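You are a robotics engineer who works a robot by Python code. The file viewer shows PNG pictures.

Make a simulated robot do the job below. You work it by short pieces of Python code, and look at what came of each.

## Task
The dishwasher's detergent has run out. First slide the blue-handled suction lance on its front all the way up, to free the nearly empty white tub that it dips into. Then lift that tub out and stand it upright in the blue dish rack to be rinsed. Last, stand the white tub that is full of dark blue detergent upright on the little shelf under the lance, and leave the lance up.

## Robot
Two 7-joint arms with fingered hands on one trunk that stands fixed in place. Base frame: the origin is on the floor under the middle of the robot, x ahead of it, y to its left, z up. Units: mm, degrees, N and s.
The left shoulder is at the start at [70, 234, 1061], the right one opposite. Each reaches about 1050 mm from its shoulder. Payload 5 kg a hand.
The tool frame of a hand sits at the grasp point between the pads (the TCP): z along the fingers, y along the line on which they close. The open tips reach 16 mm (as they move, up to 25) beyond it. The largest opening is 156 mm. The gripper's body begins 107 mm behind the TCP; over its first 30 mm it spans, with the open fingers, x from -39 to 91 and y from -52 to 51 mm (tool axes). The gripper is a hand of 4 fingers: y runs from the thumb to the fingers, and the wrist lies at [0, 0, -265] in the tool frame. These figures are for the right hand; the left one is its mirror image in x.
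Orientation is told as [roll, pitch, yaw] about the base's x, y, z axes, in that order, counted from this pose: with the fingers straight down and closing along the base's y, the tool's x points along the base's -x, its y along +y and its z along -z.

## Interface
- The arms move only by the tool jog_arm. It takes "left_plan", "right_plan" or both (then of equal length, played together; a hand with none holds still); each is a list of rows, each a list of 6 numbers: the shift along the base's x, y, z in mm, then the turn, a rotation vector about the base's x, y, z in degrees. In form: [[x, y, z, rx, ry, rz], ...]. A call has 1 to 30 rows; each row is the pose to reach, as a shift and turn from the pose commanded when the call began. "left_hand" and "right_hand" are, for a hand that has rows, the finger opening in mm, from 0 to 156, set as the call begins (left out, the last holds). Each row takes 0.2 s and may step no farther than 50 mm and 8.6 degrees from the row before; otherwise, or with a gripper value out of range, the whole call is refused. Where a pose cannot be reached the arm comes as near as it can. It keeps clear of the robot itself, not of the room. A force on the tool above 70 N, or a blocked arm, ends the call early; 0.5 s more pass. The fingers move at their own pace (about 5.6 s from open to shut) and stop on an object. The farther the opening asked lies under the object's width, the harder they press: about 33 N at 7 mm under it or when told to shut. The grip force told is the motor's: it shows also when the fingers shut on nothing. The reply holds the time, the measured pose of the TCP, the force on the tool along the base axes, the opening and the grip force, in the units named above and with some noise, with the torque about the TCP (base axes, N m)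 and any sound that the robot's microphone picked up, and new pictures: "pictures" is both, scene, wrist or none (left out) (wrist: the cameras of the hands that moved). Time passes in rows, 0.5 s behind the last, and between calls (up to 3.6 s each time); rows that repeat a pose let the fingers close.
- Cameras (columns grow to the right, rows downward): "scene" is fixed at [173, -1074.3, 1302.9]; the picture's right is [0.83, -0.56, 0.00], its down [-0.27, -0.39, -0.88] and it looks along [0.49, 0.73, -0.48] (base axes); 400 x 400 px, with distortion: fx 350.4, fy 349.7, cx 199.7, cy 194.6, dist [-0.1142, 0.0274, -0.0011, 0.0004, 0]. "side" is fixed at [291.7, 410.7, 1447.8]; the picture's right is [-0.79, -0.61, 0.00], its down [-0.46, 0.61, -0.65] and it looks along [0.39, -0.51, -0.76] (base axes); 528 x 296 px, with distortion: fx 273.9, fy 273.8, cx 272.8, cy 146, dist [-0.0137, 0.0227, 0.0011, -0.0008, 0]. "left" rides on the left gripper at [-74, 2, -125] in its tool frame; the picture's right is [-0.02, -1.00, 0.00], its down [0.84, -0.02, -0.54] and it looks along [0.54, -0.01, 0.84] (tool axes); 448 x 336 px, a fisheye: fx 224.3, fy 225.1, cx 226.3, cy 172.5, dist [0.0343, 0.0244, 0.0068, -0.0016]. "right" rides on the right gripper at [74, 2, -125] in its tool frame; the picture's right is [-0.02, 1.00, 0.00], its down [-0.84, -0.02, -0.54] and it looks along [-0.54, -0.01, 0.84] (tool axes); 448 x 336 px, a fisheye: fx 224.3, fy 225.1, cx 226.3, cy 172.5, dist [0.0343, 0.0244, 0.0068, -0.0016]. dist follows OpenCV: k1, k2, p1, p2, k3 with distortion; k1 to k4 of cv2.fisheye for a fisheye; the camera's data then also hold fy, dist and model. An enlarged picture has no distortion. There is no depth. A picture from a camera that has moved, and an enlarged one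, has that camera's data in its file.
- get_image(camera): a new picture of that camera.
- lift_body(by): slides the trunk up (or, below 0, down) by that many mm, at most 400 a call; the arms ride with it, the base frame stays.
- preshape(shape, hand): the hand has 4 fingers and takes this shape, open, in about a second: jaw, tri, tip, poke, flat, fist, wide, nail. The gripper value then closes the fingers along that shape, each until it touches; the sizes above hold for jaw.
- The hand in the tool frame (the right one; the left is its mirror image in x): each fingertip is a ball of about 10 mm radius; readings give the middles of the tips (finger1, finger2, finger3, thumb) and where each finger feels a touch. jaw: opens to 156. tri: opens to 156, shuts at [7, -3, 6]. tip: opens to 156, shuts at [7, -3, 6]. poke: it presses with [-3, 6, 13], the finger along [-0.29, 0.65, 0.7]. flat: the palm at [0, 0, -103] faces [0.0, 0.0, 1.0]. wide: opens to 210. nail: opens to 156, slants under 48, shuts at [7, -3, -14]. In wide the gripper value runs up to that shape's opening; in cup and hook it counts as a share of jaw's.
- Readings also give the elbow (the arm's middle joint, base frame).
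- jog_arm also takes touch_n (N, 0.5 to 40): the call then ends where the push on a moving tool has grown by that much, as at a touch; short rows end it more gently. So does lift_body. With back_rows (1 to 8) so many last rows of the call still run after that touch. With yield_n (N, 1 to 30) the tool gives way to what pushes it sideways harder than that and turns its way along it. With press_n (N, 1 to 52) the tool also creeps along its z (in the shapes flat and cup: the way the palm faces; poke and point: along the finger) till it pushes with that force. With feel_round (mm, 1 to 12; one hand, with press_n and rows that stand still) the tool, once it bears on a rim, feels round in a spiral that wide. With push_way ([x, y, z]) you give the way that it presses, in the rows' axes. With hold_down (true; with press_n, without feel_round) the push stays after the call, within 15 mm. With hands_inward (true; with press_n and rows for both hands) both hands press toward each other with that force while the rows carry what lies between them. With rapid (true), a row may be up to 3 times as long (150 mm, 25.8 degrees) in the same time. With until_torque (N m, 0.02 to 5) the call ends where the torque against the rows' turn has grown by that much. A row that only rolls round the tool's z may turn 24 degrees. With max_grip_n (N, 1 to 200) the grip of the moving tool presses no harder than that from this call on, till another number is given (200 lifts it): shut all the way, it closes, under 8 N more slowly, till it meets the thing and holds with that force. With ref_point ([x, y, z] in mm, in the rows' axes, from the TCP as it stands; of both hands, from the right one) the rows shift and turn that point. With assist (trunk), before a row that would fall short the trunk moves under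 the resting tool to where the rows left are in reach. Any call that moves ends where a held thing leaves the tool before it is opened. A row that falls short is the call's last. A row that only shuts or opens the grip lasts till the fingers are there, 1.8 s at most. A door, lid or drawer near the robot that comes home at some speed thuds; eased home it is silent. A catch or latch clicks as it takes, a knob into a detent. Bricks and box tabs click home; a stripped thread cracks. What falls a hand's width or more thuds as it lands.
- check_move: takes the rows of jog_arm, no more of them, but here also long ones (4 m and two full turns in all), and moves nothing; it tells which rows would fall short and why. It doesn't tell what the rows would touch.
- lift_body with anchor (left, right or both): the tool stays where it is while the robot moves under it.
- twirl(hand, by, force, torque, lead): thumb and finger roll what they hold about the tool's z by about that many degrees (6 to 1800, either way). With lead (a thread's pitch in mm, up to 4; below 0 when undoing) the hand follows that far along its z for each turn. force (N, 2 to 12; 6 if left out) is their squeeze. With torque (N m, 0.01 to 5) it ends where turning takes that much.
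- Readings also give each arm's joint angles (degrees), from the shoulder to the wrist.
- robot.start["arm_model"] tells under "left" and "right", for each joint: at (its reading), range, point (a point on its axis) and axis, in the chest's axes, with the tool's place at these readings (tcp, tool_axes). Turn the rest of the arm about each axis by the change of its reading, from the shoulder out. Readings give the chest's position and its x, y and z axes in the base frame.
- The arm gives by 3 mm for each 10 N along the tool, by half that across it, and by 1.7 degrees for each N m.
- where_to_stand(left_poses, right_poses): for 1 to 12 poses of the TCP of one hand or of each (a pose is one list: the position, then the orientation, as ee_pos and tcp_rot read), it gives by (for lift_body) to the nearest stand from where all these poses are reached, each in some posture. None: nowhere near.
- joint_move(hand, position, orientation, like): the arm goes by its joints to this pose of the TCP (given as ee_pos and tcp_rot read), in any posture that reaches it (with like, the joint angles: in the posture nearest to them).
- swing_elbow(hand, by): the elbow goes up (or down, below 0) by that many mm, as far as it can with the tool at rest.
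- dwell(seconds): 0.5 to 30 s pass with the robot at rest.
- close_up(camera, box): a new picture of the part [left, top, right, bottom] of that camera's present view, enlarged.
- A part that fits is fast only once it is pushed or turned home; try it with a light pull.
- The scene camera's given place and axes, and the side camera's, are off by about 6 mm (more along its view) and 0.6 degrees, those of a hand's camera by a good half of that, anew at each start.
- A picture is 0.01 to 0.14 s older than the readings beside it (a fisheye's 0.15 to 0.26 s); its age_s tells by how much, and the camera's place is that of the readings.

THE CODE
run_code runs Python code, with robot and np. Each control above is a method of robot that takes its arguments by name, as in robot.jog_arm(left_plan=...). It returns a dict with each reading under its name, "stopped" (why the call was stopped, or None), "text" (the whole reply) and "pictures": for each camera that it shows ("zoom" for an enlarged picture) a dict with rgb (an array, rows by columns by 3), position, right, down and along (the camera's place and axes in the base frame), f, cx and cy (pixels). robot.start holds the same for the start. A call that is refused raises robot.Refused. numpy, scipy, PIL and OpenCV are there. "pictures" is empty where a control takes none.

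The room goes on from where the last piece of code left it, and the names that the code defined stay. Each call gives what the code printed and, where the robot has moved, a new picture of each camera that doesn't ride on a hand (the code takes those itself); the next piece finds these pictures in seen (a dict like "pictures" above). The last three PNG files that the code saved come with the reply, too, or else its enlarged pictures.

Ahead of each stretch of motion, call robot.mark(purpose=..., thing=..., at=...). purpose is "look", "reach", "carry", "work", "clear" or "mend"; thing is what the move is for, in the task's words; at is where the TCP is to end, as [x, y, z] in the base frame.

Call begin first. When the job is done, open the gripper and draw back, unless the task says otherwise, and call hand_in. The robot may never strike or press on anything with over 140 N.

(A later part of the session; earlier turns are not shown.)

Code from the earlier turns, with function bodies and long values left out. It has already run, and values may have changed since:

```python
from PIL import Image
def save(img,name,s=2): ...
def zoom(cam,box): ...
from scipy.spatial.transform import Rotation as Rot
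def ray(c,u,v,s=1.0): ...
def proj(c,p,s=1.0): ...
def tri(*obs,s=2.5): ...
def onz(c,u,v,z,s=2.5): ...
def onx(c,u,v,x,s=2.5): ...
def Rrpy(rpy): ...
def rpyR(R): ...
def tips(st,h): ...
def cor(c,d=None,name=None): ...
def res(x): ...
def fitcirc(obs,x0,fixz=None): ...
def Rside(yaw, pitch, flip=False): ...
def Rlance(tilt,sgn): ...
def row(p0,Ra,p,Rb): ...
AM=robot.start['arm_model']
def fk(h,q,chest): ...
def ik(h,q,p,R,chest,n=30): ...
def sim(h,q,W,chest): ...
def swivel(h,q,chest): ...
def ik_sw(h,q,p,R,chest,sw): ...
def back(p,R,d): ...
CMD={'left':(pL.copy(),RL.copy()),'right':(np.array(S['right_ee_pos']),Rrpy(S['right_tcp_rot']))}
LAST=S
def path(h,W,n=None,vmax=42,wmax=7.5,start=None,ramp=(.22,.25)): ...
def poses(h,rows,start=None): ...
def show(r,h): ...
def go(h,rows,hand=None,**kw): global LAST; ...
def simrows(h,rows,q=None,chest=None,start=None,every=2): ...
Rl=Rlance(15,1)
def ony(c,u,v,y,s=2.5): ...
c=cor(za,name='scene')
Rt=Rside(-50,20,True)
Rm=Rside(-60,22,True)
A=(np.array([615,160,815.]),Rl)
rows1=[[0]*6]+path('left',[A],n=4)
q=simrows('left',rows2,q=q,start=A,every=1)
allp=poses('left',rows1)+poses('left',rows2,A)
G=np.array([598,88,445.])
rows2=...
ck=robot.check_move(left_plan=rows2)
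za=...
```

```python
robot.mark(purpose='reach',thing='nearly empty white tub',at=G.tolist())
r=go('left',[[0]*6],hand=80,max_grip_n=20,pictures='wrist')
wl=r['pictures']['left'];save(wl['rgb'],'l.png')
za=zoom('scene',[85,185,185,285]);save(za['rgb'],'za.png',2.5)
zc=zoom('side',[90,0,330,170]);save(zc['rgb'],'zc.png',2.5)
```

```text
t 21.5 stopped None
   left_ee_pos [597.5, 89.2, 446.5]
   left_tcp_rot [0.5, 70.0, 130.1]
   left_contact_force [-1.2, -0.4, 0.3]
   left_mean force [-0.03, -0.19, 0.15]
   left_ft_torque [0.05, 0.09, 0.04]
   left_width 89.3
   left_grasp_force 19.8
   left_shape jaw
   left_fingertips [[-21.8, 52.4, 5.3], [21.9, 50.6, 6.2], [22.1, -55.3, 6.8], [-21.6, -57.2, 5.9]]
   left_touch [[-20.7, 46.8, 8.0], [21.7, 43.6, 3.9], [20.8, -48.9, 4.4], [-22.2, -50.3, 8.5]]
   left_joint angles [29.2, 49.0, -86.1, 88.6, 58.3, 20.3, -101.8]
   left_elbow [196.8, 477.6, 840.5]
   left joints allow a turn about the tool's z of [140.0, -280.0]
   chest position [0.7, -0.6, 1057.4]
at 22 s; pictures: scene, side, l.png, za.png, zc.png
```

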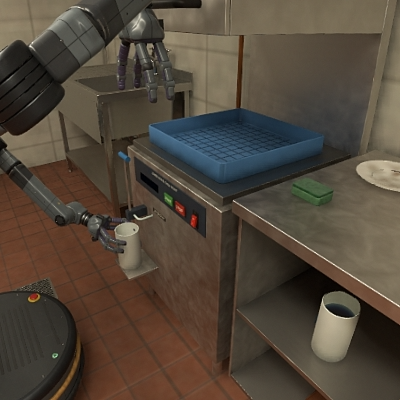

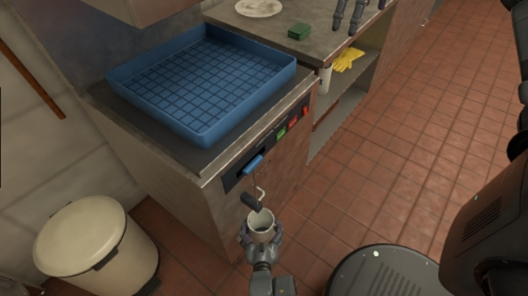

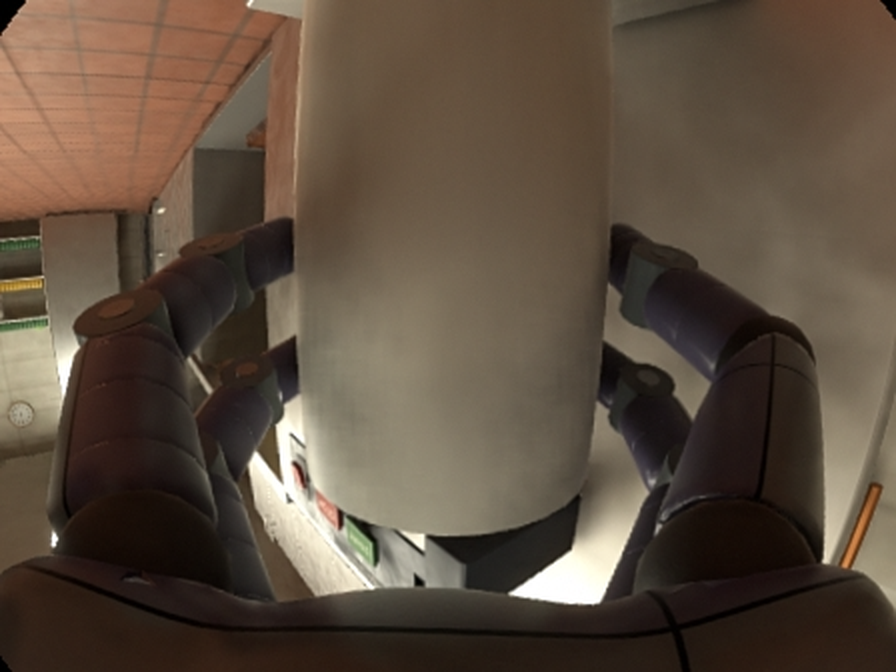

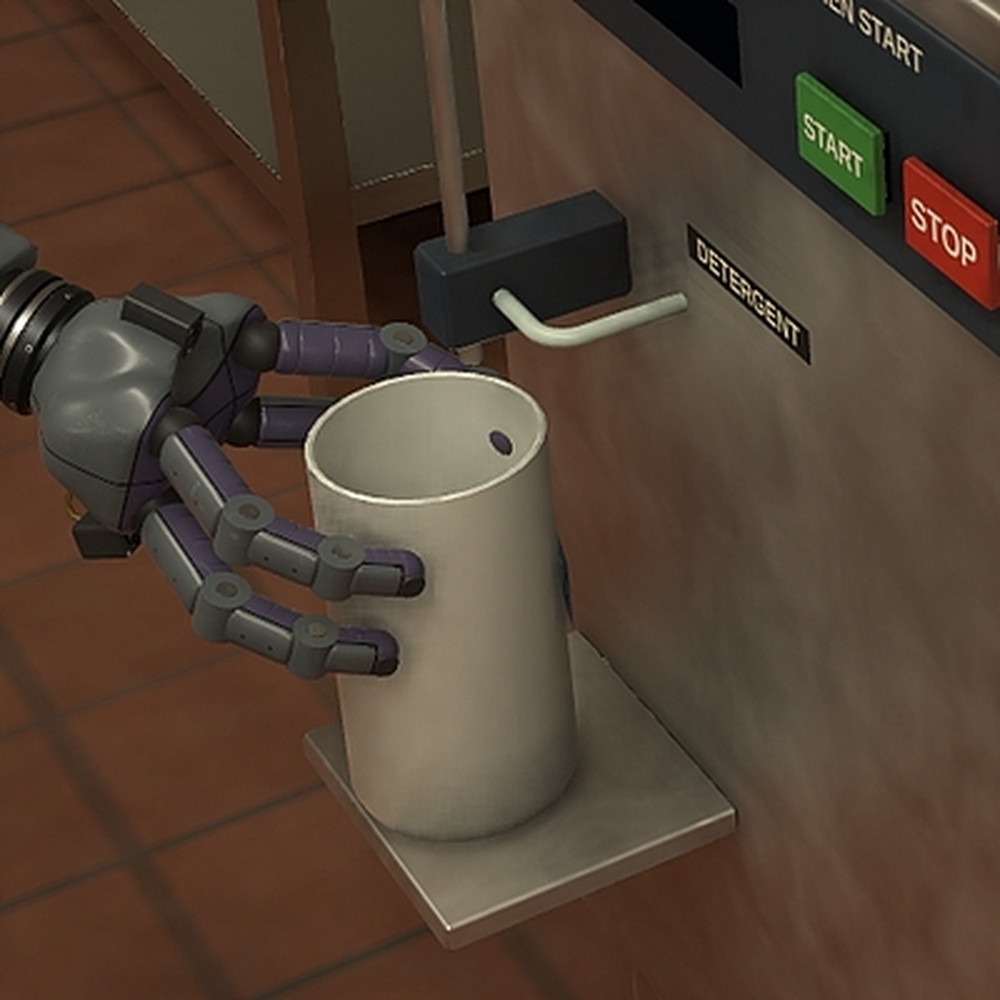

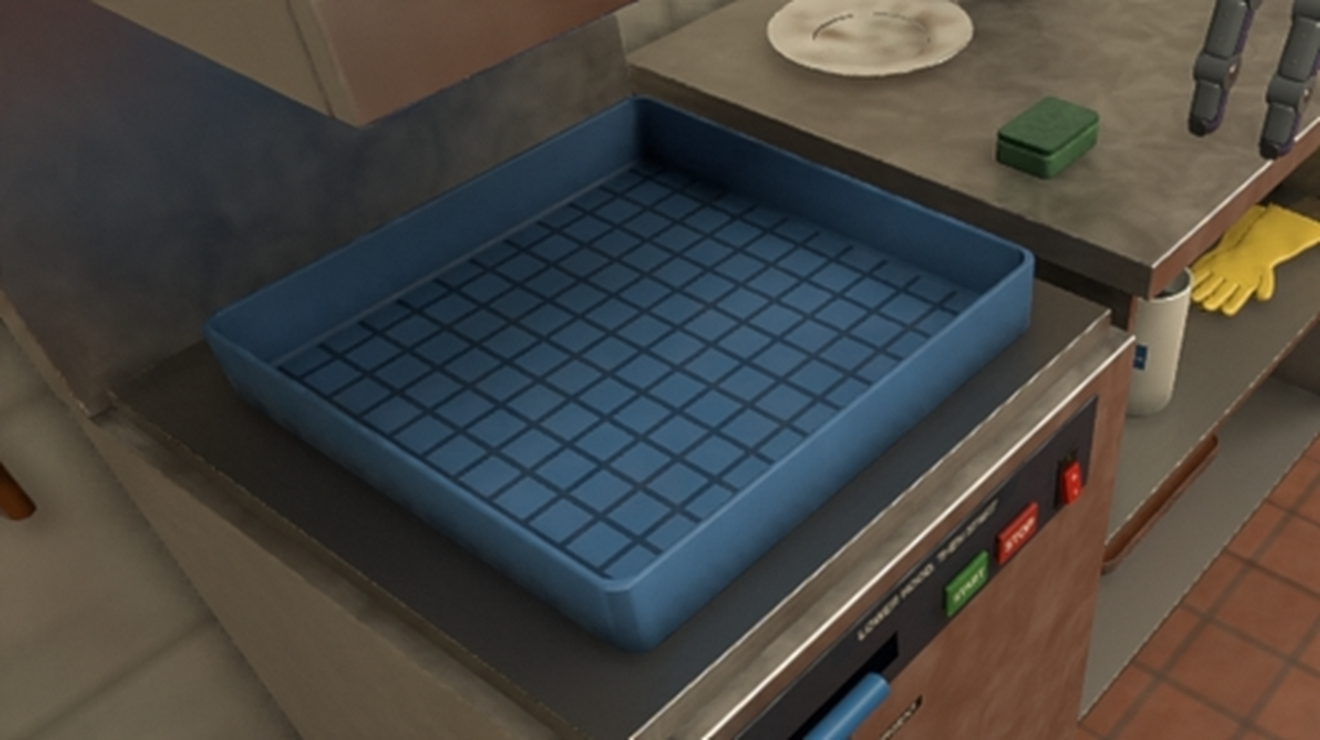

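```python
print('hood corner +y',onz(cor(zc,name='side'),357,126,1252))
from PIL import ImageDraw
def overlay(c,name,pts,fn,s=2.5,lines=()):
    cc=cor(c,name=name) if name else c
    im=Image.fromarray(c['rgb'].astype(np.uint8));im=im.resize((int(im.width*s),int(im.height*s)),Image.LANCZOS);d=ImageDraw.Draw(im)
    if len(pts):
      for u,v in proj(cc,pts,s): d.ellipse([u-3,v-3,u+3,v+3],fill='red')
    for L in lines: d.line([tuple(x) for x in proj(cc,L,s)],fill='yellow',width=1)
    im.save(fn)
pp,RR,ps,ax=fk('left',LAST['left_joint angles'],np.array(LAST['chest position']))
print(ax[5]*100)
ptsw=[ps[5]+ax[5]*k for k in (-50,0,50,100)]+[ps[3],ps[4]]
za=zoom('scene',[0,140,130,270]);overlay(za,'scene',ptsw,'za.png')
zb=zoom('side',[200,216,340,296]);overlay(zb,'side',ptsw,'zb.png')
Rr=Rside(-50,20,True);PR=np.array([860,20,835+132+12.])
rows3=path('left',[(G+[0,0,14],Rt),(G+[-70,83,14],Rt),([540,168,600],Rside(-60,20,True)),([548,170,800],Rside(-62,20,True)),([555,168,980],Rside(-60,20,True)),([640,125,1065],Rr),([860,20,1062],Rr),(PR,Rr)],n=None,vmax=46,ramp=(.18,.18))
print(len(rows3));q=LAST['left_joint angles']
for p,R in poses('left',rows3):
    q,e=ik('left',q,p,R,np.array(LAST['chest position']));_,_,ps,ax=fk('left',q,np.array(LAST['chest position']));print(p,q,'%.3f'%e,'wr',ps[5],'wr+100',ps[5]+100*ax[5])
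```

```text
hood corner +y [ 692.5  215.9 1252. ]
[-70.8 -67.9  19.5]
27
[597.   89.2 449.3] [  28.4   49.7  -84.8   90.    59.2   19.3 -103.2] 0.000 wr [437.1 279.8 539.9] wr+100 [367.6 211.2 561.3]
[589.   98.7 455.6] [  27.8   51.9  -84.5   92.2   59.2   19.4 -103.4] 0.000 wr [429.2 289.2 546.1] wr+100 [359.7 220.6 567.9]
[574.  116.5 458.6] [  27.1   55.   -85.2   94.3   58.6   21.  -102.9] 0.000 wr [414.1 307.1 549.1] wr+100 [344.4 238.5 570.1]
[552.9 141.6 460.8] [  26.6   58.9  -86.9   96.4   57.    23.8 -101.5] 0.000 wr [393.5 332.5 551.3] wr+100 [322.7 264.5 570. ]
[534.9 165.1 488.2] [ 28.9  65.3 -89.9 101.2  52.4  25.4 -96.8] 0.000 wr [382.1 361.3 578.8] wr+100 [306.3 297.1 589.9]
[534.3 169.4 533.4] [ 34.4  70.8 -93.3 106.3  45.1  24.6 -88.8] 0.000 wr [392.7 373.9 624. ] wr+100 [310.1 317.5 622. ]
[537.7 168.8 579. ] [ 40.4  75.1 -96.3 110.5  37.3  23.6 -79.8] 0.000 wr [405.4 379.4 669.5] wr+100 [318.9 332.2 652.8]
[540.5 168.6 624.6] [ 46.1  79.3 -98.6 114.4  29.3  22.9 -70.3] 0.000 wr [414.5 383.1 715.2] wr+100 [327.5 345.3 683.5]
[542.7 168.8 670.3] [  51.3   83.3 -100.   117.8   21.    22.4  -60. ] 0.000 wr [420.7 385.5 760.9] wr+100 [336.8 357.9 713.9]
[544.6 169.2 716. ] [  56.    87.  -100.3  120.7   12.    22.4  -48.7] 0.000 wr [424.7 387.  806.5] wr+100 [348.  370.6 744.5]
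[546.5 169.4 761.7] [ 59.6  90.4 -99.  122.9   2.8  23.1 -36.5] 0.000 wr [427.6 387.9 852.2] wr+100 [362.2 383.6 776.7]
[548.3 169.5 807.4] [ 62.2  93.2 -96.  124.7  -5.6  24.4 -24.3] 0.000 wr [429.6 388.1 897.9] wr+100 [378.5 395.8 812.3]
[550.1 169.3 853.1] [ 64.1  95.6 -91.7 126.  -12.7  26.  -12.7] 0.000 wr [430.7 387.6 943.6] wr+100 [395.5 406.3 852. ]
[551.9 168.8 898.8] [ 65.6  97.3 -86.6 126.9 -18.6  27.9  -1.7] 0.000 wr [431.  386.2 989.3] wr+100 [411.8 414.6 895.4]
[558.  166.1 943.9] [ 66.9  97.5 -80.7 126.8 -24.2  29.4   9.7] 0.000 wr [ 433.3  381.4 1034.5] wr+100 [431.1 419.  941.9]
[572.4 159.1 986.6] [ 67.8  95.3 -74.2 125.2 -31.6  30.2  23.1] 0.000 wr [ 440.7  370.1 1077.2] wr+100 [457.4 417.6 990.8]
[ 597.5  146.5 1022.5] [ 69.   90.  -68.1 121.7 -43.2  30.8  39.6] 0.000 wr [ 454.9  350.3 1113. ] wr+100 [ 492.   408.5 1040.6]
[ 632.5  129.1 1045.6] [ 71.9  82.  -65.3 116.4 -55.9  32.6  54.5] 0.000 wr [ 480.3  325.8 1136.1] wr+100 [ 532.6  391.4 1081.6]
[ 672.1  109.9 1057.5] [ 75.3  73.7 -65.7 109.9 -64.   34.5  62.4] 0.000 wr [ 515.   302.7 1148.1] wr+100 [ 573.7  371.  1104.5]
[ 713.1   90.2 1062.6] [ 77.9  65.9 -66.9 102.8 -68.4  35.8  65.2] 0.000 wr [ 553.8  281.2 1153.2] wr+100 [ 614.3  350.3 1113.8]
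[ 754.3   70.5 1063.4] [ 79.5  58.5 -68.   95.  -70.2  36.5  64.8] 0.000 wr [ 594.4  261.  1154. ] wr+100 [ 654.4  330.3 1114. ]
[ 795.3   50.9 1058.4] [ 80.2  51.4 -68.8  86.7 -70.5  36.9  62.4] 0.000 wr [ 635.4  241.5 1148.9] wr+100 [ 693.1  310.6 1105.4]
[ 830.6   34.  1043.1] [ 79.7  45.3 -69.3  79.3 -69.9  36.4  58.7] 0.000 wr [ 670.7  224.6 1133.6] wr+100 [ 724.7  293.1 1084.8]
[ 851.1   24.3 1019.7] [ 78.   41.9 -69.4  74.9 -69.1  35.3  55.2] 0.000 wr [ 691.2  214.8 1110.2] wr+100 [ 741.5  282.5 1056.5]
[858.4  20.8 997.7] [ 76.   40.7 -69.3  73.5 -68.5  34.1  52.7] 0.000 wr [ 698.6  211.3 1088.3] wr+100 [ 746.2  278.3 1031.4]
[859.9  20.  983.7] [ 74.7  40.4 -69.2  73.3 -68.1  33.3  51.4] 0.000 wr [ 700.1  210.6 1074.3] wr+100 [ 746.3  277.2 1015.7]
[860.  20. 979.] [ 74.2  40.4 -69.1  73.3 -68.1  33.   51. ] 0.000 wr [ 700.1  210.6 1069.6] wr+100 [ 745.9  277.  1010.5]
at 22 s; pictures: za.png, zb.png
```

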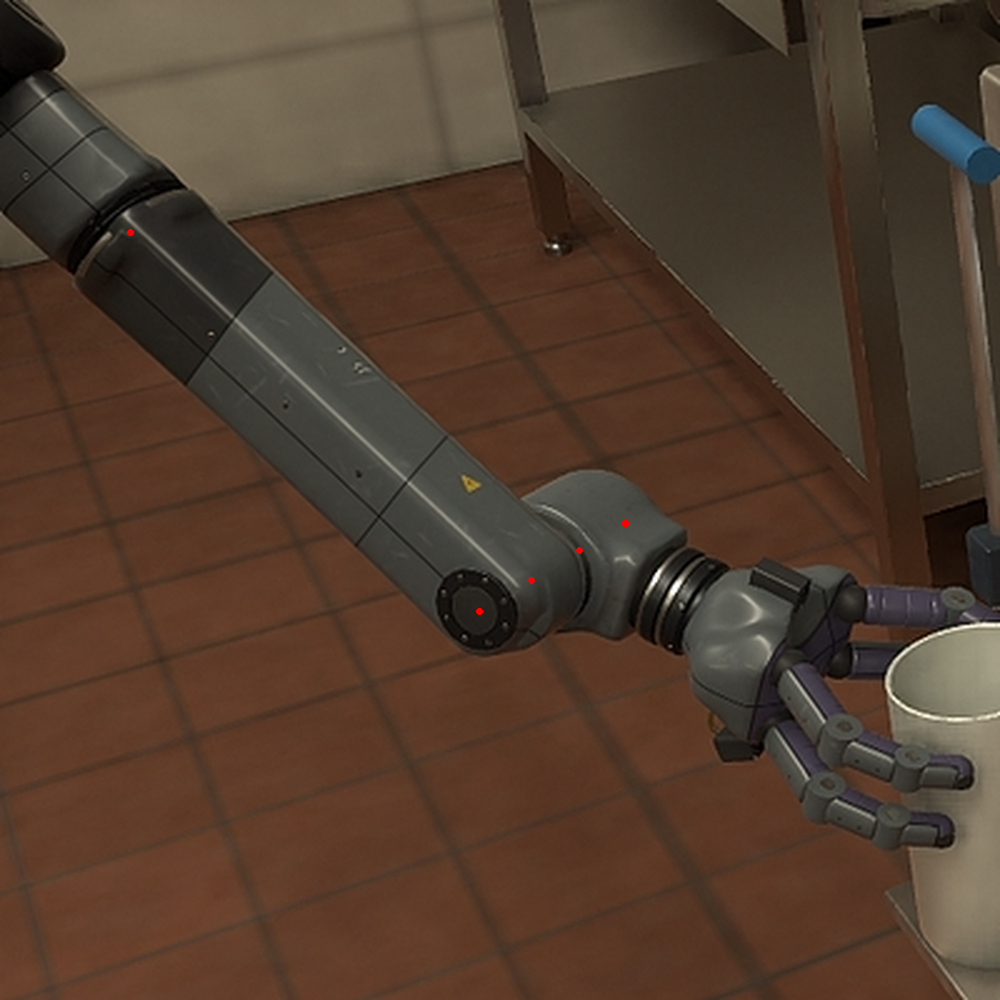

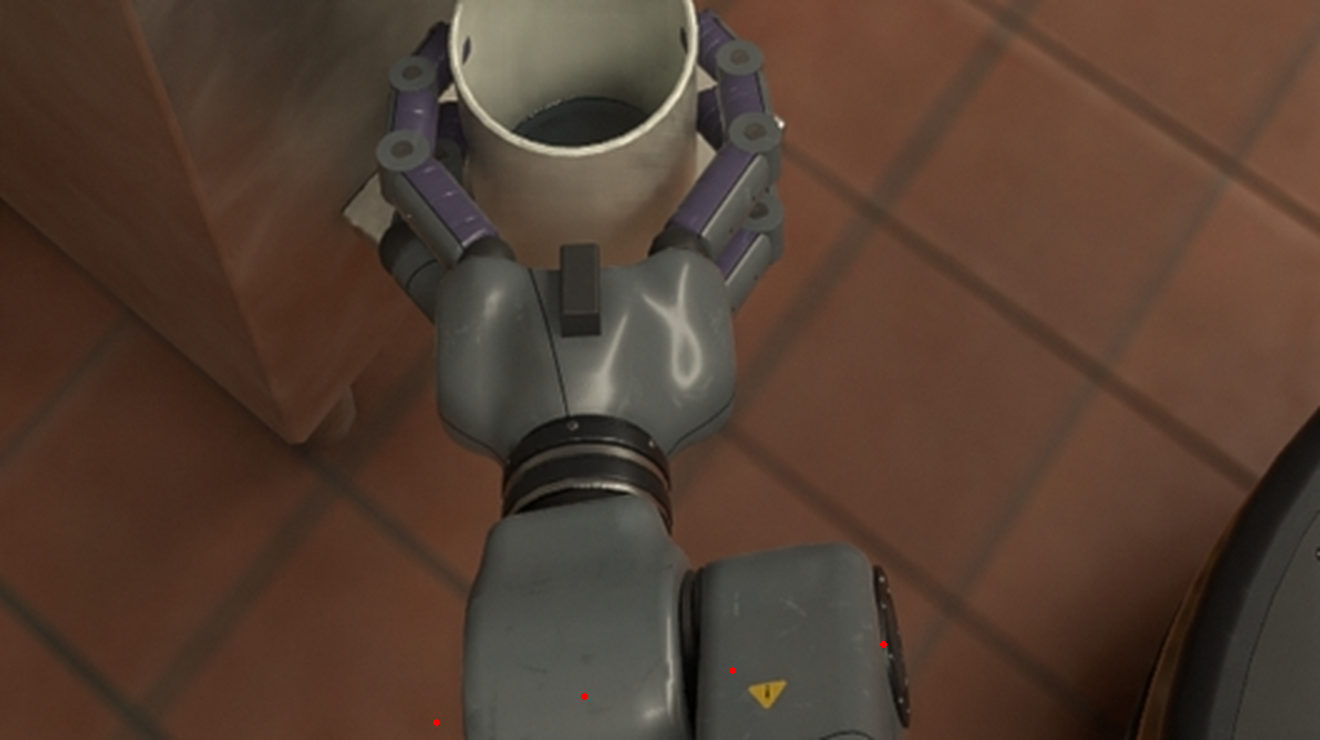

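```python
rows3=path('left',[(G+[0,0,14],Rt),(G+[-70,83,14],Rt),([540,168,600],Rside(-60,20,True)),([548,170,800],Rside(-61,20,True)),([555,168,980],Rside(-59,20,True)),([640,125,1065],Rr),([860,20,1062],Rr),(PR,Rr)],n=30,vmax=46,ramp=(.2,.2))
ck=robot.check_move(left_plan=rows3);print(ck['text'])
if 'every row is in reach' in ck['text']:
    robot.mark(purpose='carry',thing='nearly empty white tub',at=[860,20,967])
    r=go('left',rows3,pictures='wrist');print(r['text'][-200:])
    wl=r['pictures']['left'];save(wl['rgb'],'l.png')
    za=zoom('scene',[140,50,280,190]);save(za['rgb'],'za.png',2.5)
    zc=zoom('side',[90,20,330,190]);save(zc['rgb'],'zc.png',2.5)
```

```text
every row is in reach
left fingertips at the last pose, as now bent (base frame): [[818.0, -12.0, 956.0], [830.0, -22.0, 998.0], [910.0, 46.0, 998.0], [902.0, 59.0, 956.0]]
t 28.0 stopped None
   left_ee_pos [859.6, 20.8, 978.4]
   left_tcp_rot [0.3, 70.1, 130.1]
   left_contact_force [-0.1, -0.2, -2.1]
   left_ft_torque [-0.02, 0.02, 0.02]
   left_width 89.2
   left_grasp_force 20.3
   left_shape jaw
   left_fingertips [[-21.8, 52.4, 5.3], [21.9, 50.6, 6.2], [22.1, -55.3, 6.8], [-21.6, -57.2, 5.9]]
   left_touch [[-21.2, 47.2, 8.2], [22.3, 44.2, 3.8], [21.6, -48.9, 4.0], [-22.4, -50.6, 7.8]]
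   left_joint angles [72.5, 40.0, -66.8, 73.1, -69.3, 33.8, 50.7]
   left_elbow [350.1, 437.0, 984.1]
   left joints allow a turn about the tool's z of [220.0, -220.0]
   chest position [1.1, -0.9, 1060.1]
n about the tool's z of: [220.0, -220.0]
trunk travel left (down, up): [-446.0, 494.0]
chest position: [1.1, -0.9, 1060.1]
chest axes: [[1.0, -0.0001, -0.0004], [0.0001, 1.0, 0.0], [0.0004, 0.0, 1.0]]
at 28 s; pictures: scene, side, l.png, za.png, zc.png
```

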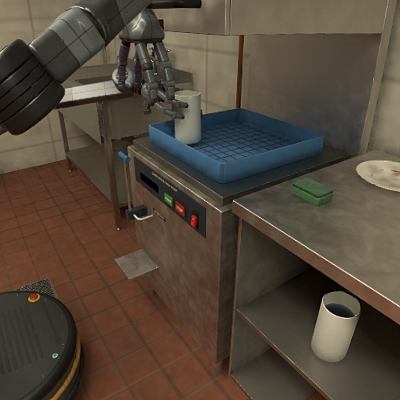

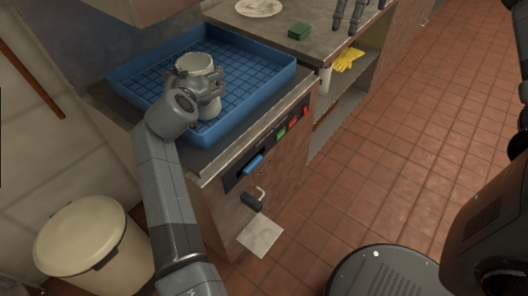

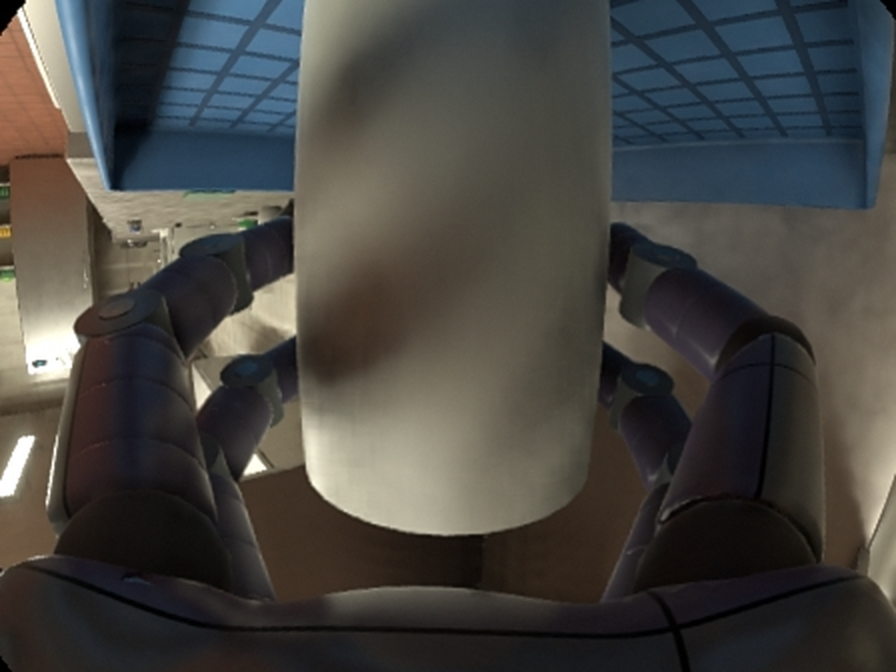

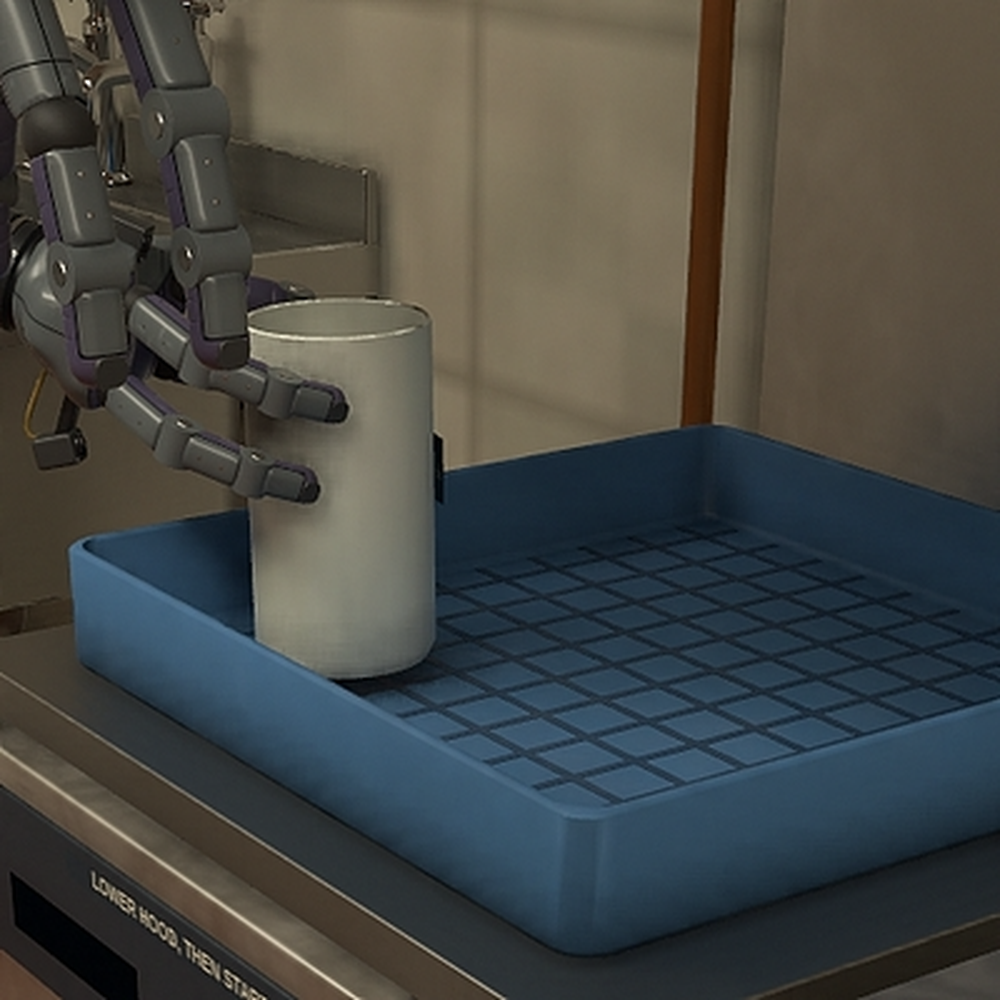

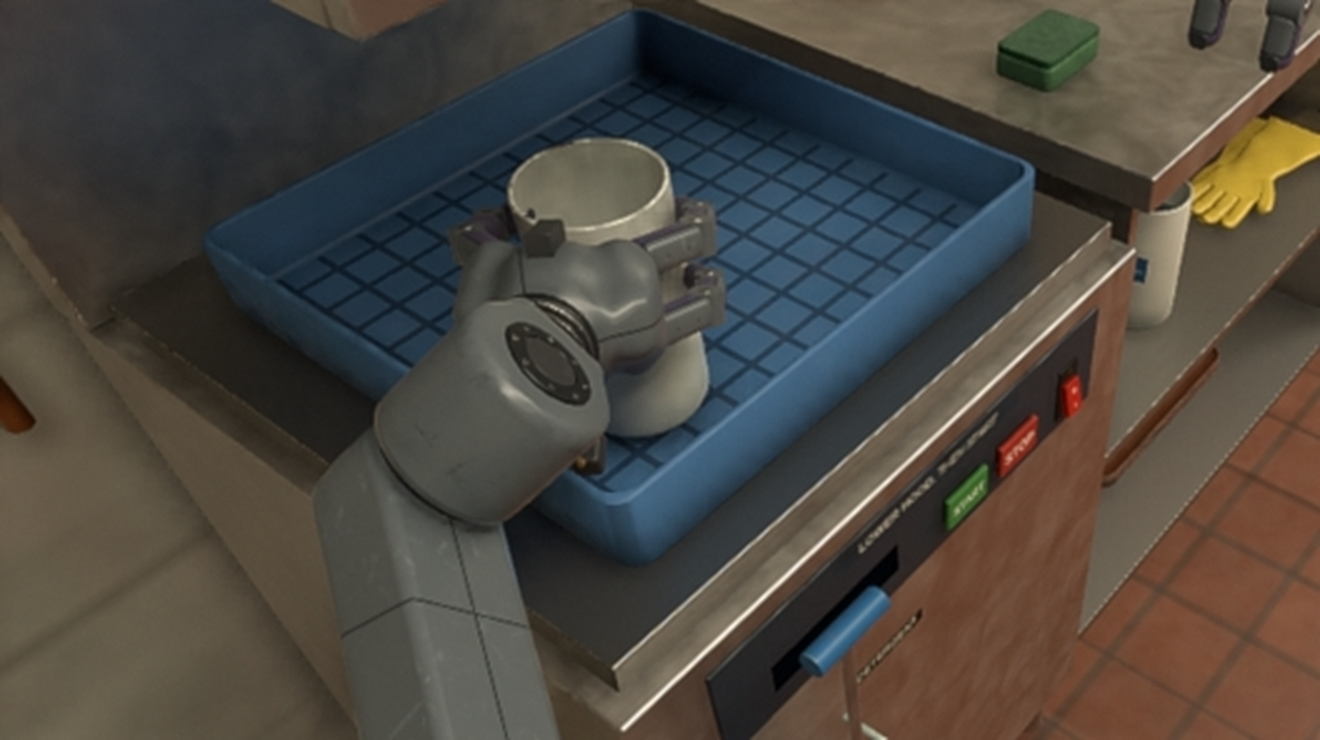

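```python
robot.mark(purpose='carry',thing='nearly empty white tub',at=[860,20,967])
r=go('left',[[0,0,-2.5*i,0,0,0] for i in range(1,10)],touch_n=3)
za=zoom('scene',[140,50,280,190]);save(za['rgb'],'za.png',2)
```

```text
t 29.7 stopped stopped in row 6 (left hand): the force on the tool changed by as much as was asked; the commanded pose now lies on the row's line, as far along as the tool got
   left_ee_pos [860.7, 19.6, 968.9]
   left_tcp_rot [0.3, 70.0, 130.1]
   left_contact_force [0.2, 0.6, -1.3]
   left_ft_torque [0.02, -0.03, 0.0]
   left_width 89.2
   left_grasp_force 20.2
   left_shape jaw
   left_fingertips [[-21.8, 52.4, 5.3], [21.9, 50.6, 6.2], [22.1, -55.3, 6.8], [-21.6, -57.2, 5.9]]
   left_touch [[-21.4, 46.7, 8.1], [21.7, 43.7, 3.3], [21.0, -48.6, 3.9], [-21.4, -50.8, 7.7]]
   left_joint angles [71.6, 39.7, -66.7, 72.8, -69.2, 33.4, 49.9]
   left_elbow [346.6, 435.5, 981.5]
   left joints allow a turn about the tool's z of [220.0, -220.0]
   chest position [1.0, -1.0, 1060.1]
at 30 s; pictures: scene, side, za.png
```

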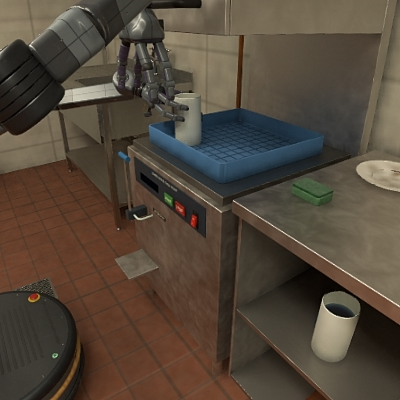

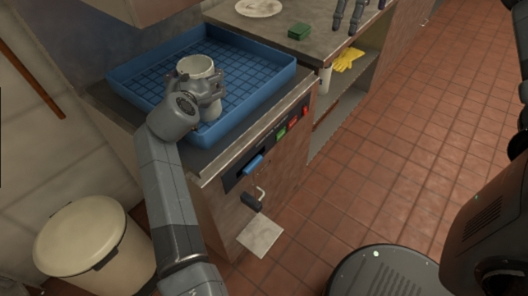

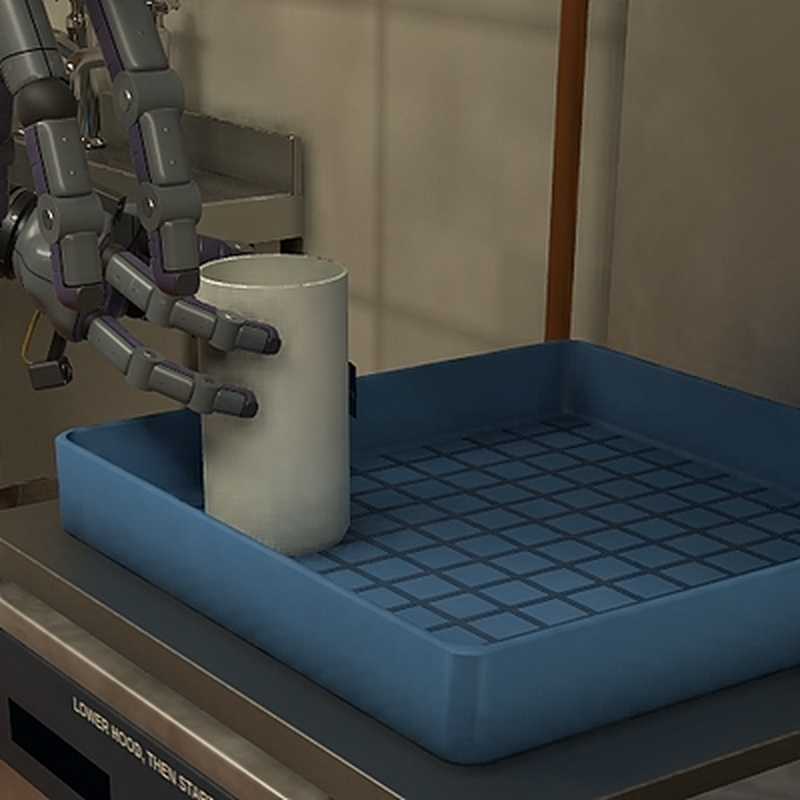

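```python
F=np.array([844,-745.5,574.]);E=np.array([617,80,434.])
qR=LAST['right_joint angles']
def track(h,q,PS,chest):
    out=[];rg=np.array(AM[h]['range'])
    p0,Ra,_,_=fk(h,q,chest)
    for p,R in PS:
        rv=Rot.from_matrix(R@Ra.T).as_rotvec()
        for s in (.33,.67,1):
            q,e=ik(h,q,p0+(p-p0)*s,Rot.from_rotvec(rv*s).as_matrix()@Ra,chest)
        p0,Ra=p,R;out.append(np.r_[q,e])
    out=np.array(out);m=np.minimum(out[:,:7]-rg[:,0],rg[:,1]-out[:,:7]).min(0)
    return q,out,m
for dz in (200,260):
  for y0 in (-15,-5,8):
    for ye in (45,):
      ch0=np.array([1.2,0,1061.]);ch=ch0-[0,0,dz];Rf=Rside(y0,12);Re=Rside(ye,12)
      pre=F-Rside(y0,0)[:,2]*215+[0,0,25]
      ra=path('right',[([590,-450,950],Rside(y0+10,50)),(pre+[0,0,dz],Rf)])
      q,o1,m1=track('right',qR,poses('right',ra),ch0)
      rb=path('right',[(F,Rf)],start=(pre,Rf));q,o2,m2=track('right',q,poses('right',rb,(pre,Rf)),ch)
      rc=path('right',[(F+[0,0,20],Rf),([590,-735,594],Rside(y0+10,12)),([560,-400,520],Rside(35,12)),([540,-100,452],Re),(E+[-70,-70,14],Re),(E+[0,0,12],Re)],start=(F,Rf))
      q,o3,m3=track('right',q,poses('right',rc,(F,Rf)),ch)
      print(dz,y0,ye)
      for o,m in((o1,m1),(o2,m2),(o3,m3)): print('   n',len(o),'end',o[-1,:7],'err %.3f'%o[:,7].max(),'margin',m,'maxstep',np.abs(np.diff(o[:,:7],axis=0)).max(0),'minJ6',np.abs(o[:,5]).min().round())
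```

```text
200 -15 45
   n 17 end [ 130.7  117.7 -138.3   94.2 -123.     2.9  104.4] err 0.000 margin [36.8 27.6  8.7 27.5 41.   0.5 52.4] maxstep [ 1.6  7.4  4.9  5.8  5.8 11.1  2.2] minJ6 3.0
   n 7 end [ 170.   132.5 -147.    60.3  -98.9   17.3   44.4] err 1.063 margin [ 0.  13.9  0.  51.9  0.9 97.7 19.4] maxstep [ 28.7  26.    5.7  16.4  69.6   7.9 104.7] minJ6 3.0
   n 34 end [  81.    33.3 -135.4   96.6  -64.   -43.8   61.2] err 1.345 margin [  0.    0.    0.   14.5  65.5  68.3 103.9] maxstep [46.6 94.2  3.7 20.4  5.9 65.9 67.8] minJ6 16.0
200 -5 45
   n 18 end [ 159.   137.  -144.5   81.6  -67.    28.2   20.4] err 0.000 margin [11.  10.   2.5 31.5 64.9  0.5 52.6] maxstep [ 8.9  7.6  7.9  5.7  9.3  9.4 15.2] minJ6 25.0
   n 7 end [ 170.   132.2 -147.    54.9  -78.4   28.    20.5] err 1.125 margin [  0.    9.1   0.   52.9  85.6  84.2 150.5] maxstep [8.6 2.7 0.5 6.  7.6 3.  1.8] minJ6 27.0
   n 34 end [  81.    33.3 -135.4   96.6  -64.   -43.8   61.2] err 1.345 margin [  0.    0.    0.   14.5  82.1  65.2 103.9] maxstep [46.6 94.2  3.2 20.4  5.9 65.9 67.8] minJ6 20.0
200 8 45
   n 19 end [ 170.   129.4 -147.    59.1  -54.2   50.5    3.1] err 0.074 margin [ 0.  17.4  0.  36.8 76.2  0.5 52.8] maxstep [ 9.2  7.9  7.2  7.4  7.3  7.8 11.9] minJ6 42.0
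   n 7 end [ 170.   129.7 -147.    61.   -65.    40.4   13.6] err 1.528 margin [  0.   17.3   0.   45.4  99.   65.4 158.4] maxstep [ 0.   2.7  0.  10.2  6.3  2.2  7.6] minJ6 40.0
   n 34 end [  81.    33.3 -135.4   96.6  -64.   -43.8   61.2] err 1.509 margin [  0.    0.    0.   14.5  82.1  55.5 103.9] maxstep [46.6 94.2  3.2 20.4 62.6 65.9 67.8] minJ6 20.0
260 -15 45
   n 16 end [ 127.1  118.1 -129.8   97.5 -113.3    8.4   96.3] err 0.000 margin [36.8 27.  17.2 28.  47.9  0.6 52.4] maxstep [ 1.3  7.5  4.1  5.9  5.9 11.1  2.4] minJ6 8.0
   n 7 end [  83.5   71.1  -98.    54.7 -151.7   -2.   157.8] err 0.104 margin [ 28.2  30.9   0.   48.6   0.  106.9   0. ] maxstep [76.  12.6 69.9 12.8 28.9  5.4 43.6] minJ6 1.0
   n 34 end [  59.    47.3 -103.2  104.3  -64.1  -26.2   39.3] err 0.000 margin [40.5 33.9  4.5 24.5  0.  85.9  4. ] maxstep [69.   6.4 67.9  6.7 11.   4.4 12.5] minJ6 1.0
260 -5 45
   n 17 end [ 153.9  131.3 -140.1   85.6  -69.4   27.8   30.6] err 0.000 margin [16.1 15.7  6.9 32.3 65.8  0.6 52.6] maxstep [ 7.   7.8  6.4  5.5  7.6  9.3 12.6] minJ6 27.0
   n 7 end [ 105.8   64.3 -146.9   62.5   95.5   22.4  -69.4] err 1.129 margin [ 0.  16.2  0.  60.2 68.  85.6 99.4] maxstep [ 61.6  49.8   4.5   6.7 128.8   7.9  77.9] minJ6 14.0
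   n 34 end [  91.5   36.  -127.4  118.9  144.4   44.1 -145.9] err 0.004 margin [48.6 29.5  0.   7.4 19.6 70.1 25.8] maxstep [ 7.5  9.6  8.5  4.5 22.2  6.5 19.9] minJ6 15.0
260 8 45
   n 18 end [ 165.6  123.7 -147.    64.2  -50.5   48.     8.8] err 0.006 margin [ 4.4 23.3  0.  37.6 76.6  0.6 52.9] maxstep [ 7.5  8.   6.7  6.9  7.6  7.7 11.5] minJ6 43.0
   n 7 end [ 153.3  119.6 -147.    84.9  -23.3   22.3   -1.5] err 1.869 margin [  0.   22.    0.   58.  109.1  65.9 162.1] maxstep [16.6  4.8  0.  13.8 13.6  7.2  5.8] minJ6 22.0
   n 34 end [  91.5   36.  -127.4  118.9  144.4   44.1 -145.9] err 0.011 margin [52.7 27.9  0.   7.4 19.6 70.1 25.8] maxstep [ 4.8  9.6  5.2  5.9 22.2  6.5 19.9] minJ6 16.0
at 30 s; pictures: none, as the robot has not moved
```

```python
def rplan(dz,y0,ye,sw,br,verbose=False,pit=12):
    ch0=np.array([1.2,0,1061.]);ch=ch0-[0,0,dz];Rf=Rside(y0,pit);Re=Rside(ye,pit)
    pre=F-Rside(y0,0)[:,2]*225+[0,0,25]
    q,c=ik_sw('right',[30,50,-30,80,0,20,0],pre,Rf,ch,sw)
    if q[1]>90: q[0]+=180;q[1]=180-q[1];q[2]+=180
    if np.sign(q[5])!=br: q[4]+=180;q[5]*=-1;q[6]+=180
    q=(q+180)%360-180;q0=q.copy();rg=np.array(AM['right']['range'])
    if (q<rg[:,0]).any() or (q>rg[:,1]).any() or c>.1: return None
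    rb=path('right',[(F,Rf)],start=(pre,Rf));q,o2,m2=track('right',q,poses('right',rb,(pre,Rf)),ch)
    rc=path('right',[(F+[0,0,20],Rf),(F-Rside(y0,0)[:,2]*270+[0,0,20],Rside(y0+8,pit)),([560,-380,520],Rside((y0+ye)/2+8,pit)),([540,-100,452],Re),(E+[-70,-70,14],Re),(E+[0,0,12],Re)],start=(F,Rf),n=30)
    q,o3,m3=track('right',q,poses('right',rc,(F,Rf)),ch)
    o=np.vstack([o2,o3]);m=np.minimum(m2,m3)
    J=[fk('right',np.array(qR)+(q0-np.array(qR))*s,ch0) for s in np.linspace(0,1,21)]
    Pp=np.array([j[0] for j in J]);d=Pp[-1]-Pp[0];d/=np.linalg.norm(d);dev=np.linalg.norm(np.cross(Pp-Pp[0],d),axis=1).max()
    print(dz,y0,ye,sw,br,'q0',q0,'qF',o2[-1,:7],'qE',q,'err %.3f'%o[:,7].max(),'minmargin',m.min().round(),'maxstep',np.abs(np.diff(o[:,:7],axis=0)).max().round(),'minJ6',np.abs(o[:,5]).min().round(),'dev',dev.round(),'xmax',Pp[:,0].max().round())
    if verbose:
        for j in J: print(j[0],'z',j[1][:,2]*10,'wr',j[2][5],'off',j[2][5]-100*j[3][5],'el',j[2][3])
        print(o)
    return q0,pre,Rf
for dz in (200,):
  for y0,ye in ((-40,20),(-30,25),(-20,35),(-5,45)):
    for sw in (-30,-55):
      for br in (1,-1): rplan(dz,y0,ye,sw,br)
```

```text
200 -40 20 -30 -1 q0 [-14.1  63.6  -8.4 107.7 -25.9 -58.5   7.5] qF [ 32.7  46.1 -28.   53.6 -31.5 -29.7   1.2] qE [ -4.8  14.6 -45.4  97.5 -68.9 -26.4 -10.1] err 0.000 minmargin 17.0 maxstep 12.0 minJ6 21.0 dev 295.0 xmax 818.0
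200 -40 20 -55 1 q0 [-11.2  41.4   1.4 106.8 148.1  51.7 167.2] qF [ 29.3  36.    9.2  61.6 164.   26.9 128.4] qE [ -0.5  20.5 -40.7 112.6 144.1  32.  141.9] err 0.208 minmargin 0.0 maxstep 13.0 minJ6 25.0 dev 211.0 xmax 754.0
200 -40 20 -55 -1 q0 [-11.2  41.4   1.4 106.8 -31.9 -51.7 -12.8] qF [ 30.6  38.3 -13.5  52.9 -36.2 -27.   -9.5] qE [-15.1   0.8 -33.4  97.4 -71.1 -14.7 -24.5] err 0.000 minmargin 21.0 maxstep 10.0 minJ6 2.0 dev 308.0 xmax 823.0
200 -30 25 -30 1 q0 [ -37.4   64.    14.2  107.9  150.1   39.4 -168.3] qF [ -66.   128.8   26.    63.5  164.    32.1 -127.3] qE [  54.7   36.3  -97.3  112.8  147.7   56.4 -172. ] err 0.457 minmargin 0.0 maxstep 20.0 minJ6 32.0 dev 214.0 xmax 722.0
200 -30 25 -30 -1 q0 [-37.4  64.   14.2 107.9 -29.9 -39.4  11.7] qF [ 29.7  50.5 -27.3  54.  -32.4 -16.8   3.4] qE [ -6.   15.2 -42.8  98.5 -64.5 -19.4 -15.6] err 0.000 minmargin 16.0 maxstep 19.0 minJ6 1.0 dev 278.0 xmax 783.0
200 -30 25 -55 1 q0 [-23.5  43.2  13.8 108.7 155.2  34.7 163.3] qF [ 52.4  64.7 -57.   60.7 164.   22.4 172. ] qE [  2.4  25.  -41.6 112.2 151.4  28.  139.8] err 0.330 minmargin 0.0 maxstep 28.0 minJ6 15.0 dev 229.0 xmax 762.0
200 -30 25 -55 -1 q0 [-23.5  43.2  13.8 108.7 -24.8 -34.7 -16.7] qF [ 27.2  41.1 -11.1  55.1 -25.8 -15.9 -20.1] qE [-14.    3.7 -34.5  99.2 -56.  -12.3 -37.5] err 0.000 minmargin 21.0 maxstep 11.0 minJ6 0.0 dev 272.0 xmax 794.0
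200 -20 35 -30 1 q0 [ -52.    63.3   30.3  101.2  135.    18.2 -152.1] qF [-66.  134.8   9.6  63.  152.1  32.5 -93. ] qE [ -66.   147.    40.1  121.5  152.3   70.7 -136.4] err 1.008 minmargin 0.0 maxstep 21.0 minJ6 23.0 dev 220.0 xmax 736.0
200 -20 35 -30 -1 q0 [-52.   63.3  30.3 101.2 -45.  -18.2  27.9] qF [ 28.2  49.  -15.5  47.4 -61.4   3.1  22.2] qE [ -14.     2.6  -19.4   98.6 -116.6   16.5   22. ] err 0.000 minmargin 16.0 maxstep 22.0 minJ6 1.0 dev 277.0 xmax 756.0
200 -20 35 -55 -1 q0 [-31.8  45.   23.7 106.4 -11.1 -17.8 -27. ] qF [ 26.6  47.8 -17.3  55.5  -5.3  -6.1 -33.1] qE [ -6.8  16.4 -40.8 102.  -33.6 -10.9 -47.7] err 0.000 minmargin 17.0 maxstep 12.0 minJ6 1.0 dev 233.0 xmax 772.0
200 -5 45 -30 1 q0 [-59.9  64.7  41.4 100.7  58.    5.9 -75.2] qF [ 49.8  64.4 -69.6  51.7  44.4  14.7 -50.4] qE [  50.6   45.3  -89.4  111.7  141.4   25.4 -172. ] err 0.000 minmargin 0.0 maxstep 28.0 minJ6 4.0 dev 154.0 xmax 723.0
200 -5 45 -30 -1 q0 [ -59.9   64.7   41.4  100.7 -122.    -5.9  104.8] qF [-66.  132.2  -3.   39.2 -77.8 -40.7 145.9] qE [-66.  147.   24.4 105.7 -53.9 -60.3  69.1] err 0.924 minmargin 0.0 maxstep 30.0 minJ6 12.0 dev 275.0 xmax 754.0
200 -5 45 -55 1 q0 [-33.6  51.   32.4  85.5 -41.5  18.6   6.7] qF [ 34.5  47.4 -14.5  35.6 -42.6  25.2  -4.7] qE [  6.1  30.5 -46.5  95.9 -74.5   1.5   9.9] err 0.000 minmargin 24.0 maxstep 13.0 minJ6 1.0 dev 245.0 xmax 756.0
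at 30 s; pictures: none, as the robot has not moved
```

```python
import time
KK={h:[(np.array(AM[h]['point'][i]),np.array(AM[h]['axis'][i])/np.linalg.norm(AM[h]['axis'][i])) for i in range(7)] for h in AM}
for h in KK:
    KK[h]=[(p,a,np.cross(np.eye(3),a),np.cross(np.eye(3),a)@np.cross(np.eye(3),a)) for p,a in KK[h]]
I3=np.eye(3);TA={h:(np.array(AM[h]['tcp']),Rot.from_matrix(np.array(AM[h]['tool_axes']).T).as_matrix(),np.array(AM[h]['at']),np.array(AM[h]['range'])) for h in AM}
old=fk('right',[10,20,30,40,50,60,70],np.zeros(3))[0]
def fk(h,q,chest):
    R=I3;t=np.zeros(3);ps=np.empty((7,3));ax=np.empty((7,3));th=np.radians(np.asarray(q)-TA[h][2]);s=np.sin(th);c=1-np.cos(th)
    for i,(p,a,K,K2) in enumerate(KK[h]):
        ps[i]=R@p+t;ax[i]=R@a;R=R@(I3+s[i]*K+c[i]*K2);t=ps[i]-R@p
    return R@TA[h][0]+t+chest,R@TA[h][1],ps+chest,ax
print(old,fk('right',[10,20,30,40,50,60,70],np.zeros(3))[0])
def ftrack(h,q,PS,chest):
    q=np.array(q,float);rg=TA[h][3];out=[]
    for p,R in PS:
        for it in range(8):
            pp,RR,ps,ax=fk(h,q,chest);D=R@RR.T
            e=np.r_[(p-pp)/300,.5*np.array([D[2,1]-D[1,2],D[0,2]-D[2,0],D[1,0]-D[0,1]])];ne=np.linalg.norm(e)
            if ne<1e-3:break
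            J=np.vstack([np.cross(ax,pp-ps).T/300,ax.T])
            q=np.clip(q+np.degrees(J.T@np.linalg.solve(J@J.T+1e-3*np.eye(6),e*min(1,.07/ne))),rg[:,0],rg[:,1])
        out.append(np.r_[q,ne])
        if ne>.02:break
    return q,np.array(out)
def mk(dz,y0,ye,pit,vx,vy,vz,vyaw,vpit,my,mz,myaw,cy,cx):
    Rf=Rside(y0,pit);Re=Rside(ye,pit);d0=Rside(y0,0)[:,2];de=Rside(ye,0)[:,2]
    M=np.array([650,my,mz]);Rm_=Rside(myaw,pit+(mz-600)*.08)
    ra=path('right',[([vx,vy,vz],Rside(vyaw,vpit)),(M+[0,0,dz],Rm_)])
    rb=path('right',[(F-d0*125+[0,0,10],Rf),(F,Rf)],start=(M,Rm_))
    rc=path('right',[(F+[0,0,20],Rf),(F-d0*215+[0,0,20],Rside(y0+5,pit)),([cx,-400,490],Rside(cy,pit)),([560,-130,450],Re),(E-de*95+[0,0,14],Re),(E+[0,0,12],Re)],start=(F,Rf),n=30)
    return poses('right',ra)+[(p+[0,0,dz],R) for p,R in poses('right',rb,(M,Rm_))+poses('right',rc,(F,Rf))],(len(ra),len(rb),len(rc))
ch0=np.array([1.2,0,1061.]);rng=np.random.default_rng(0);RES=[]
lo=np.array([120,-35,15,10,520,-600,700,-30,20,-740,580,-30,0,540]);hi=np.array([280,10,55,20,640,-290,1100,60,90,-450,760,40,50,620])
def score(x):
    PS,n=mk(*x);q,o=ftrack('right',qR,PS,ch0)
    if len(o)<len(PS) or o[:,7].max()>.01: return -100+len(o)/len(PS)*50,o
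    rg=TA['right'][3];m=np.minimum(o[5:,:7]-rg[:,0],rg[:,1]-o[5:,:7]).min()
    return min(m,25)+min(np.abs(o[n[0]-3:,5]).min(),20)-np.abs(np.diff(o[:,:7],axis=0)).max()*.5-max(0,o[:,1].max()-80)*.5-max(0,35-o[:,3].min()),o
t0=time.time()
while time.time()-t0<40:
    x=rng.uniform(lo,hi);s,o=score(x);RES.append((s,x,o[-1]))
RES.sort(key=lambda a:-a[0]);print(len(RES))
for s,x,o in RES[:12]: print(round(s,1),x.round(),o[:7].round())
```

```text
[ 430.9 -869.3 -496.9] [ 430.9 -869.3 -496.9]
3153
0.2 [ 178.  -21.   35.   11.  629. -399.  949.   -7.   58. -494.  583.    9.   10.  582.] [  63.   36. -120.   95.  -58.  -48.   44.]
-0.3 [ 131.  -18.   28.   15.  595. -448.  825.  -27.   45. -724.  599.   -6.    6.  587.] [  51.   33. -110.   91.  -52.  -49.   34.]
-1.0 [ 171.    3.   44.   12.  625. -582.  846.   21.   60. -714.  710.   36.   36.  588.] [  77.   34. -124.  109.  135.   45. -145.]
-2.0 [ 146.   -8.   20.   11.  575. -343.  710.  -29.   36. -631.  612.   12.   33.  561.] [  42.   30. -102.   90.  -55.  -57.   29.]
-2.5 [ 139.    2.   33.   18.  637. -503.  957.   60.   42. -738.  585.   31.   33.  588.] [  75.   28. -122.  106.  153.   53. -154.]
-3.8 [ 137.  -31.   32.   18.  561. -352.  910.  -13.   26. -686.  584.   -3.   32.  617.] [  53.   35. -111.   94.  -51.  -44.   33.]
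-6.8 [ 129.    1.   21.   19.  582. -434.  711.   46.   83. -708.  583.   38.   36.  556.] [  70.   23. -117.  103.  160.   65. -158.]
-7.3 [ 198.  -29.   26.   14.  640. -447.  729.   36.   59. -718.  724.    4.   19.  583.] [  61.   35. -116.  101.  -44.  -55.   30.]
-7.3 [ 143.  -11.   23.   18.  630. -309.  832.   50.   53. -458.  657.    7.   41.  613.] [  48.   32. -107.   95.  -44.  -54.   26.]
-8.1 [ 134.  -19.   34.   15.  547. -347.  827.  -26.   86. -465.  625.   11.   18.  587.] [  60.   34. -119.   91.  -56.  -45.   43.]
-10.6 [ 185.  -27.   47.   15.  623. -599.  958.   55.   31. -668.  681.   -3.   33.  557.] [ 38.  44. -83.  95. -81. -14.  43.]
-10.8 [ 155.  -32.   38.   15.  629. -596.  798.   53.   60. -514.  679.    6.   22.  598.] [ 46.  40. -99.  93. -65. -32.  36.]
at 30 s; pictures: none, as the robot has not moved
```

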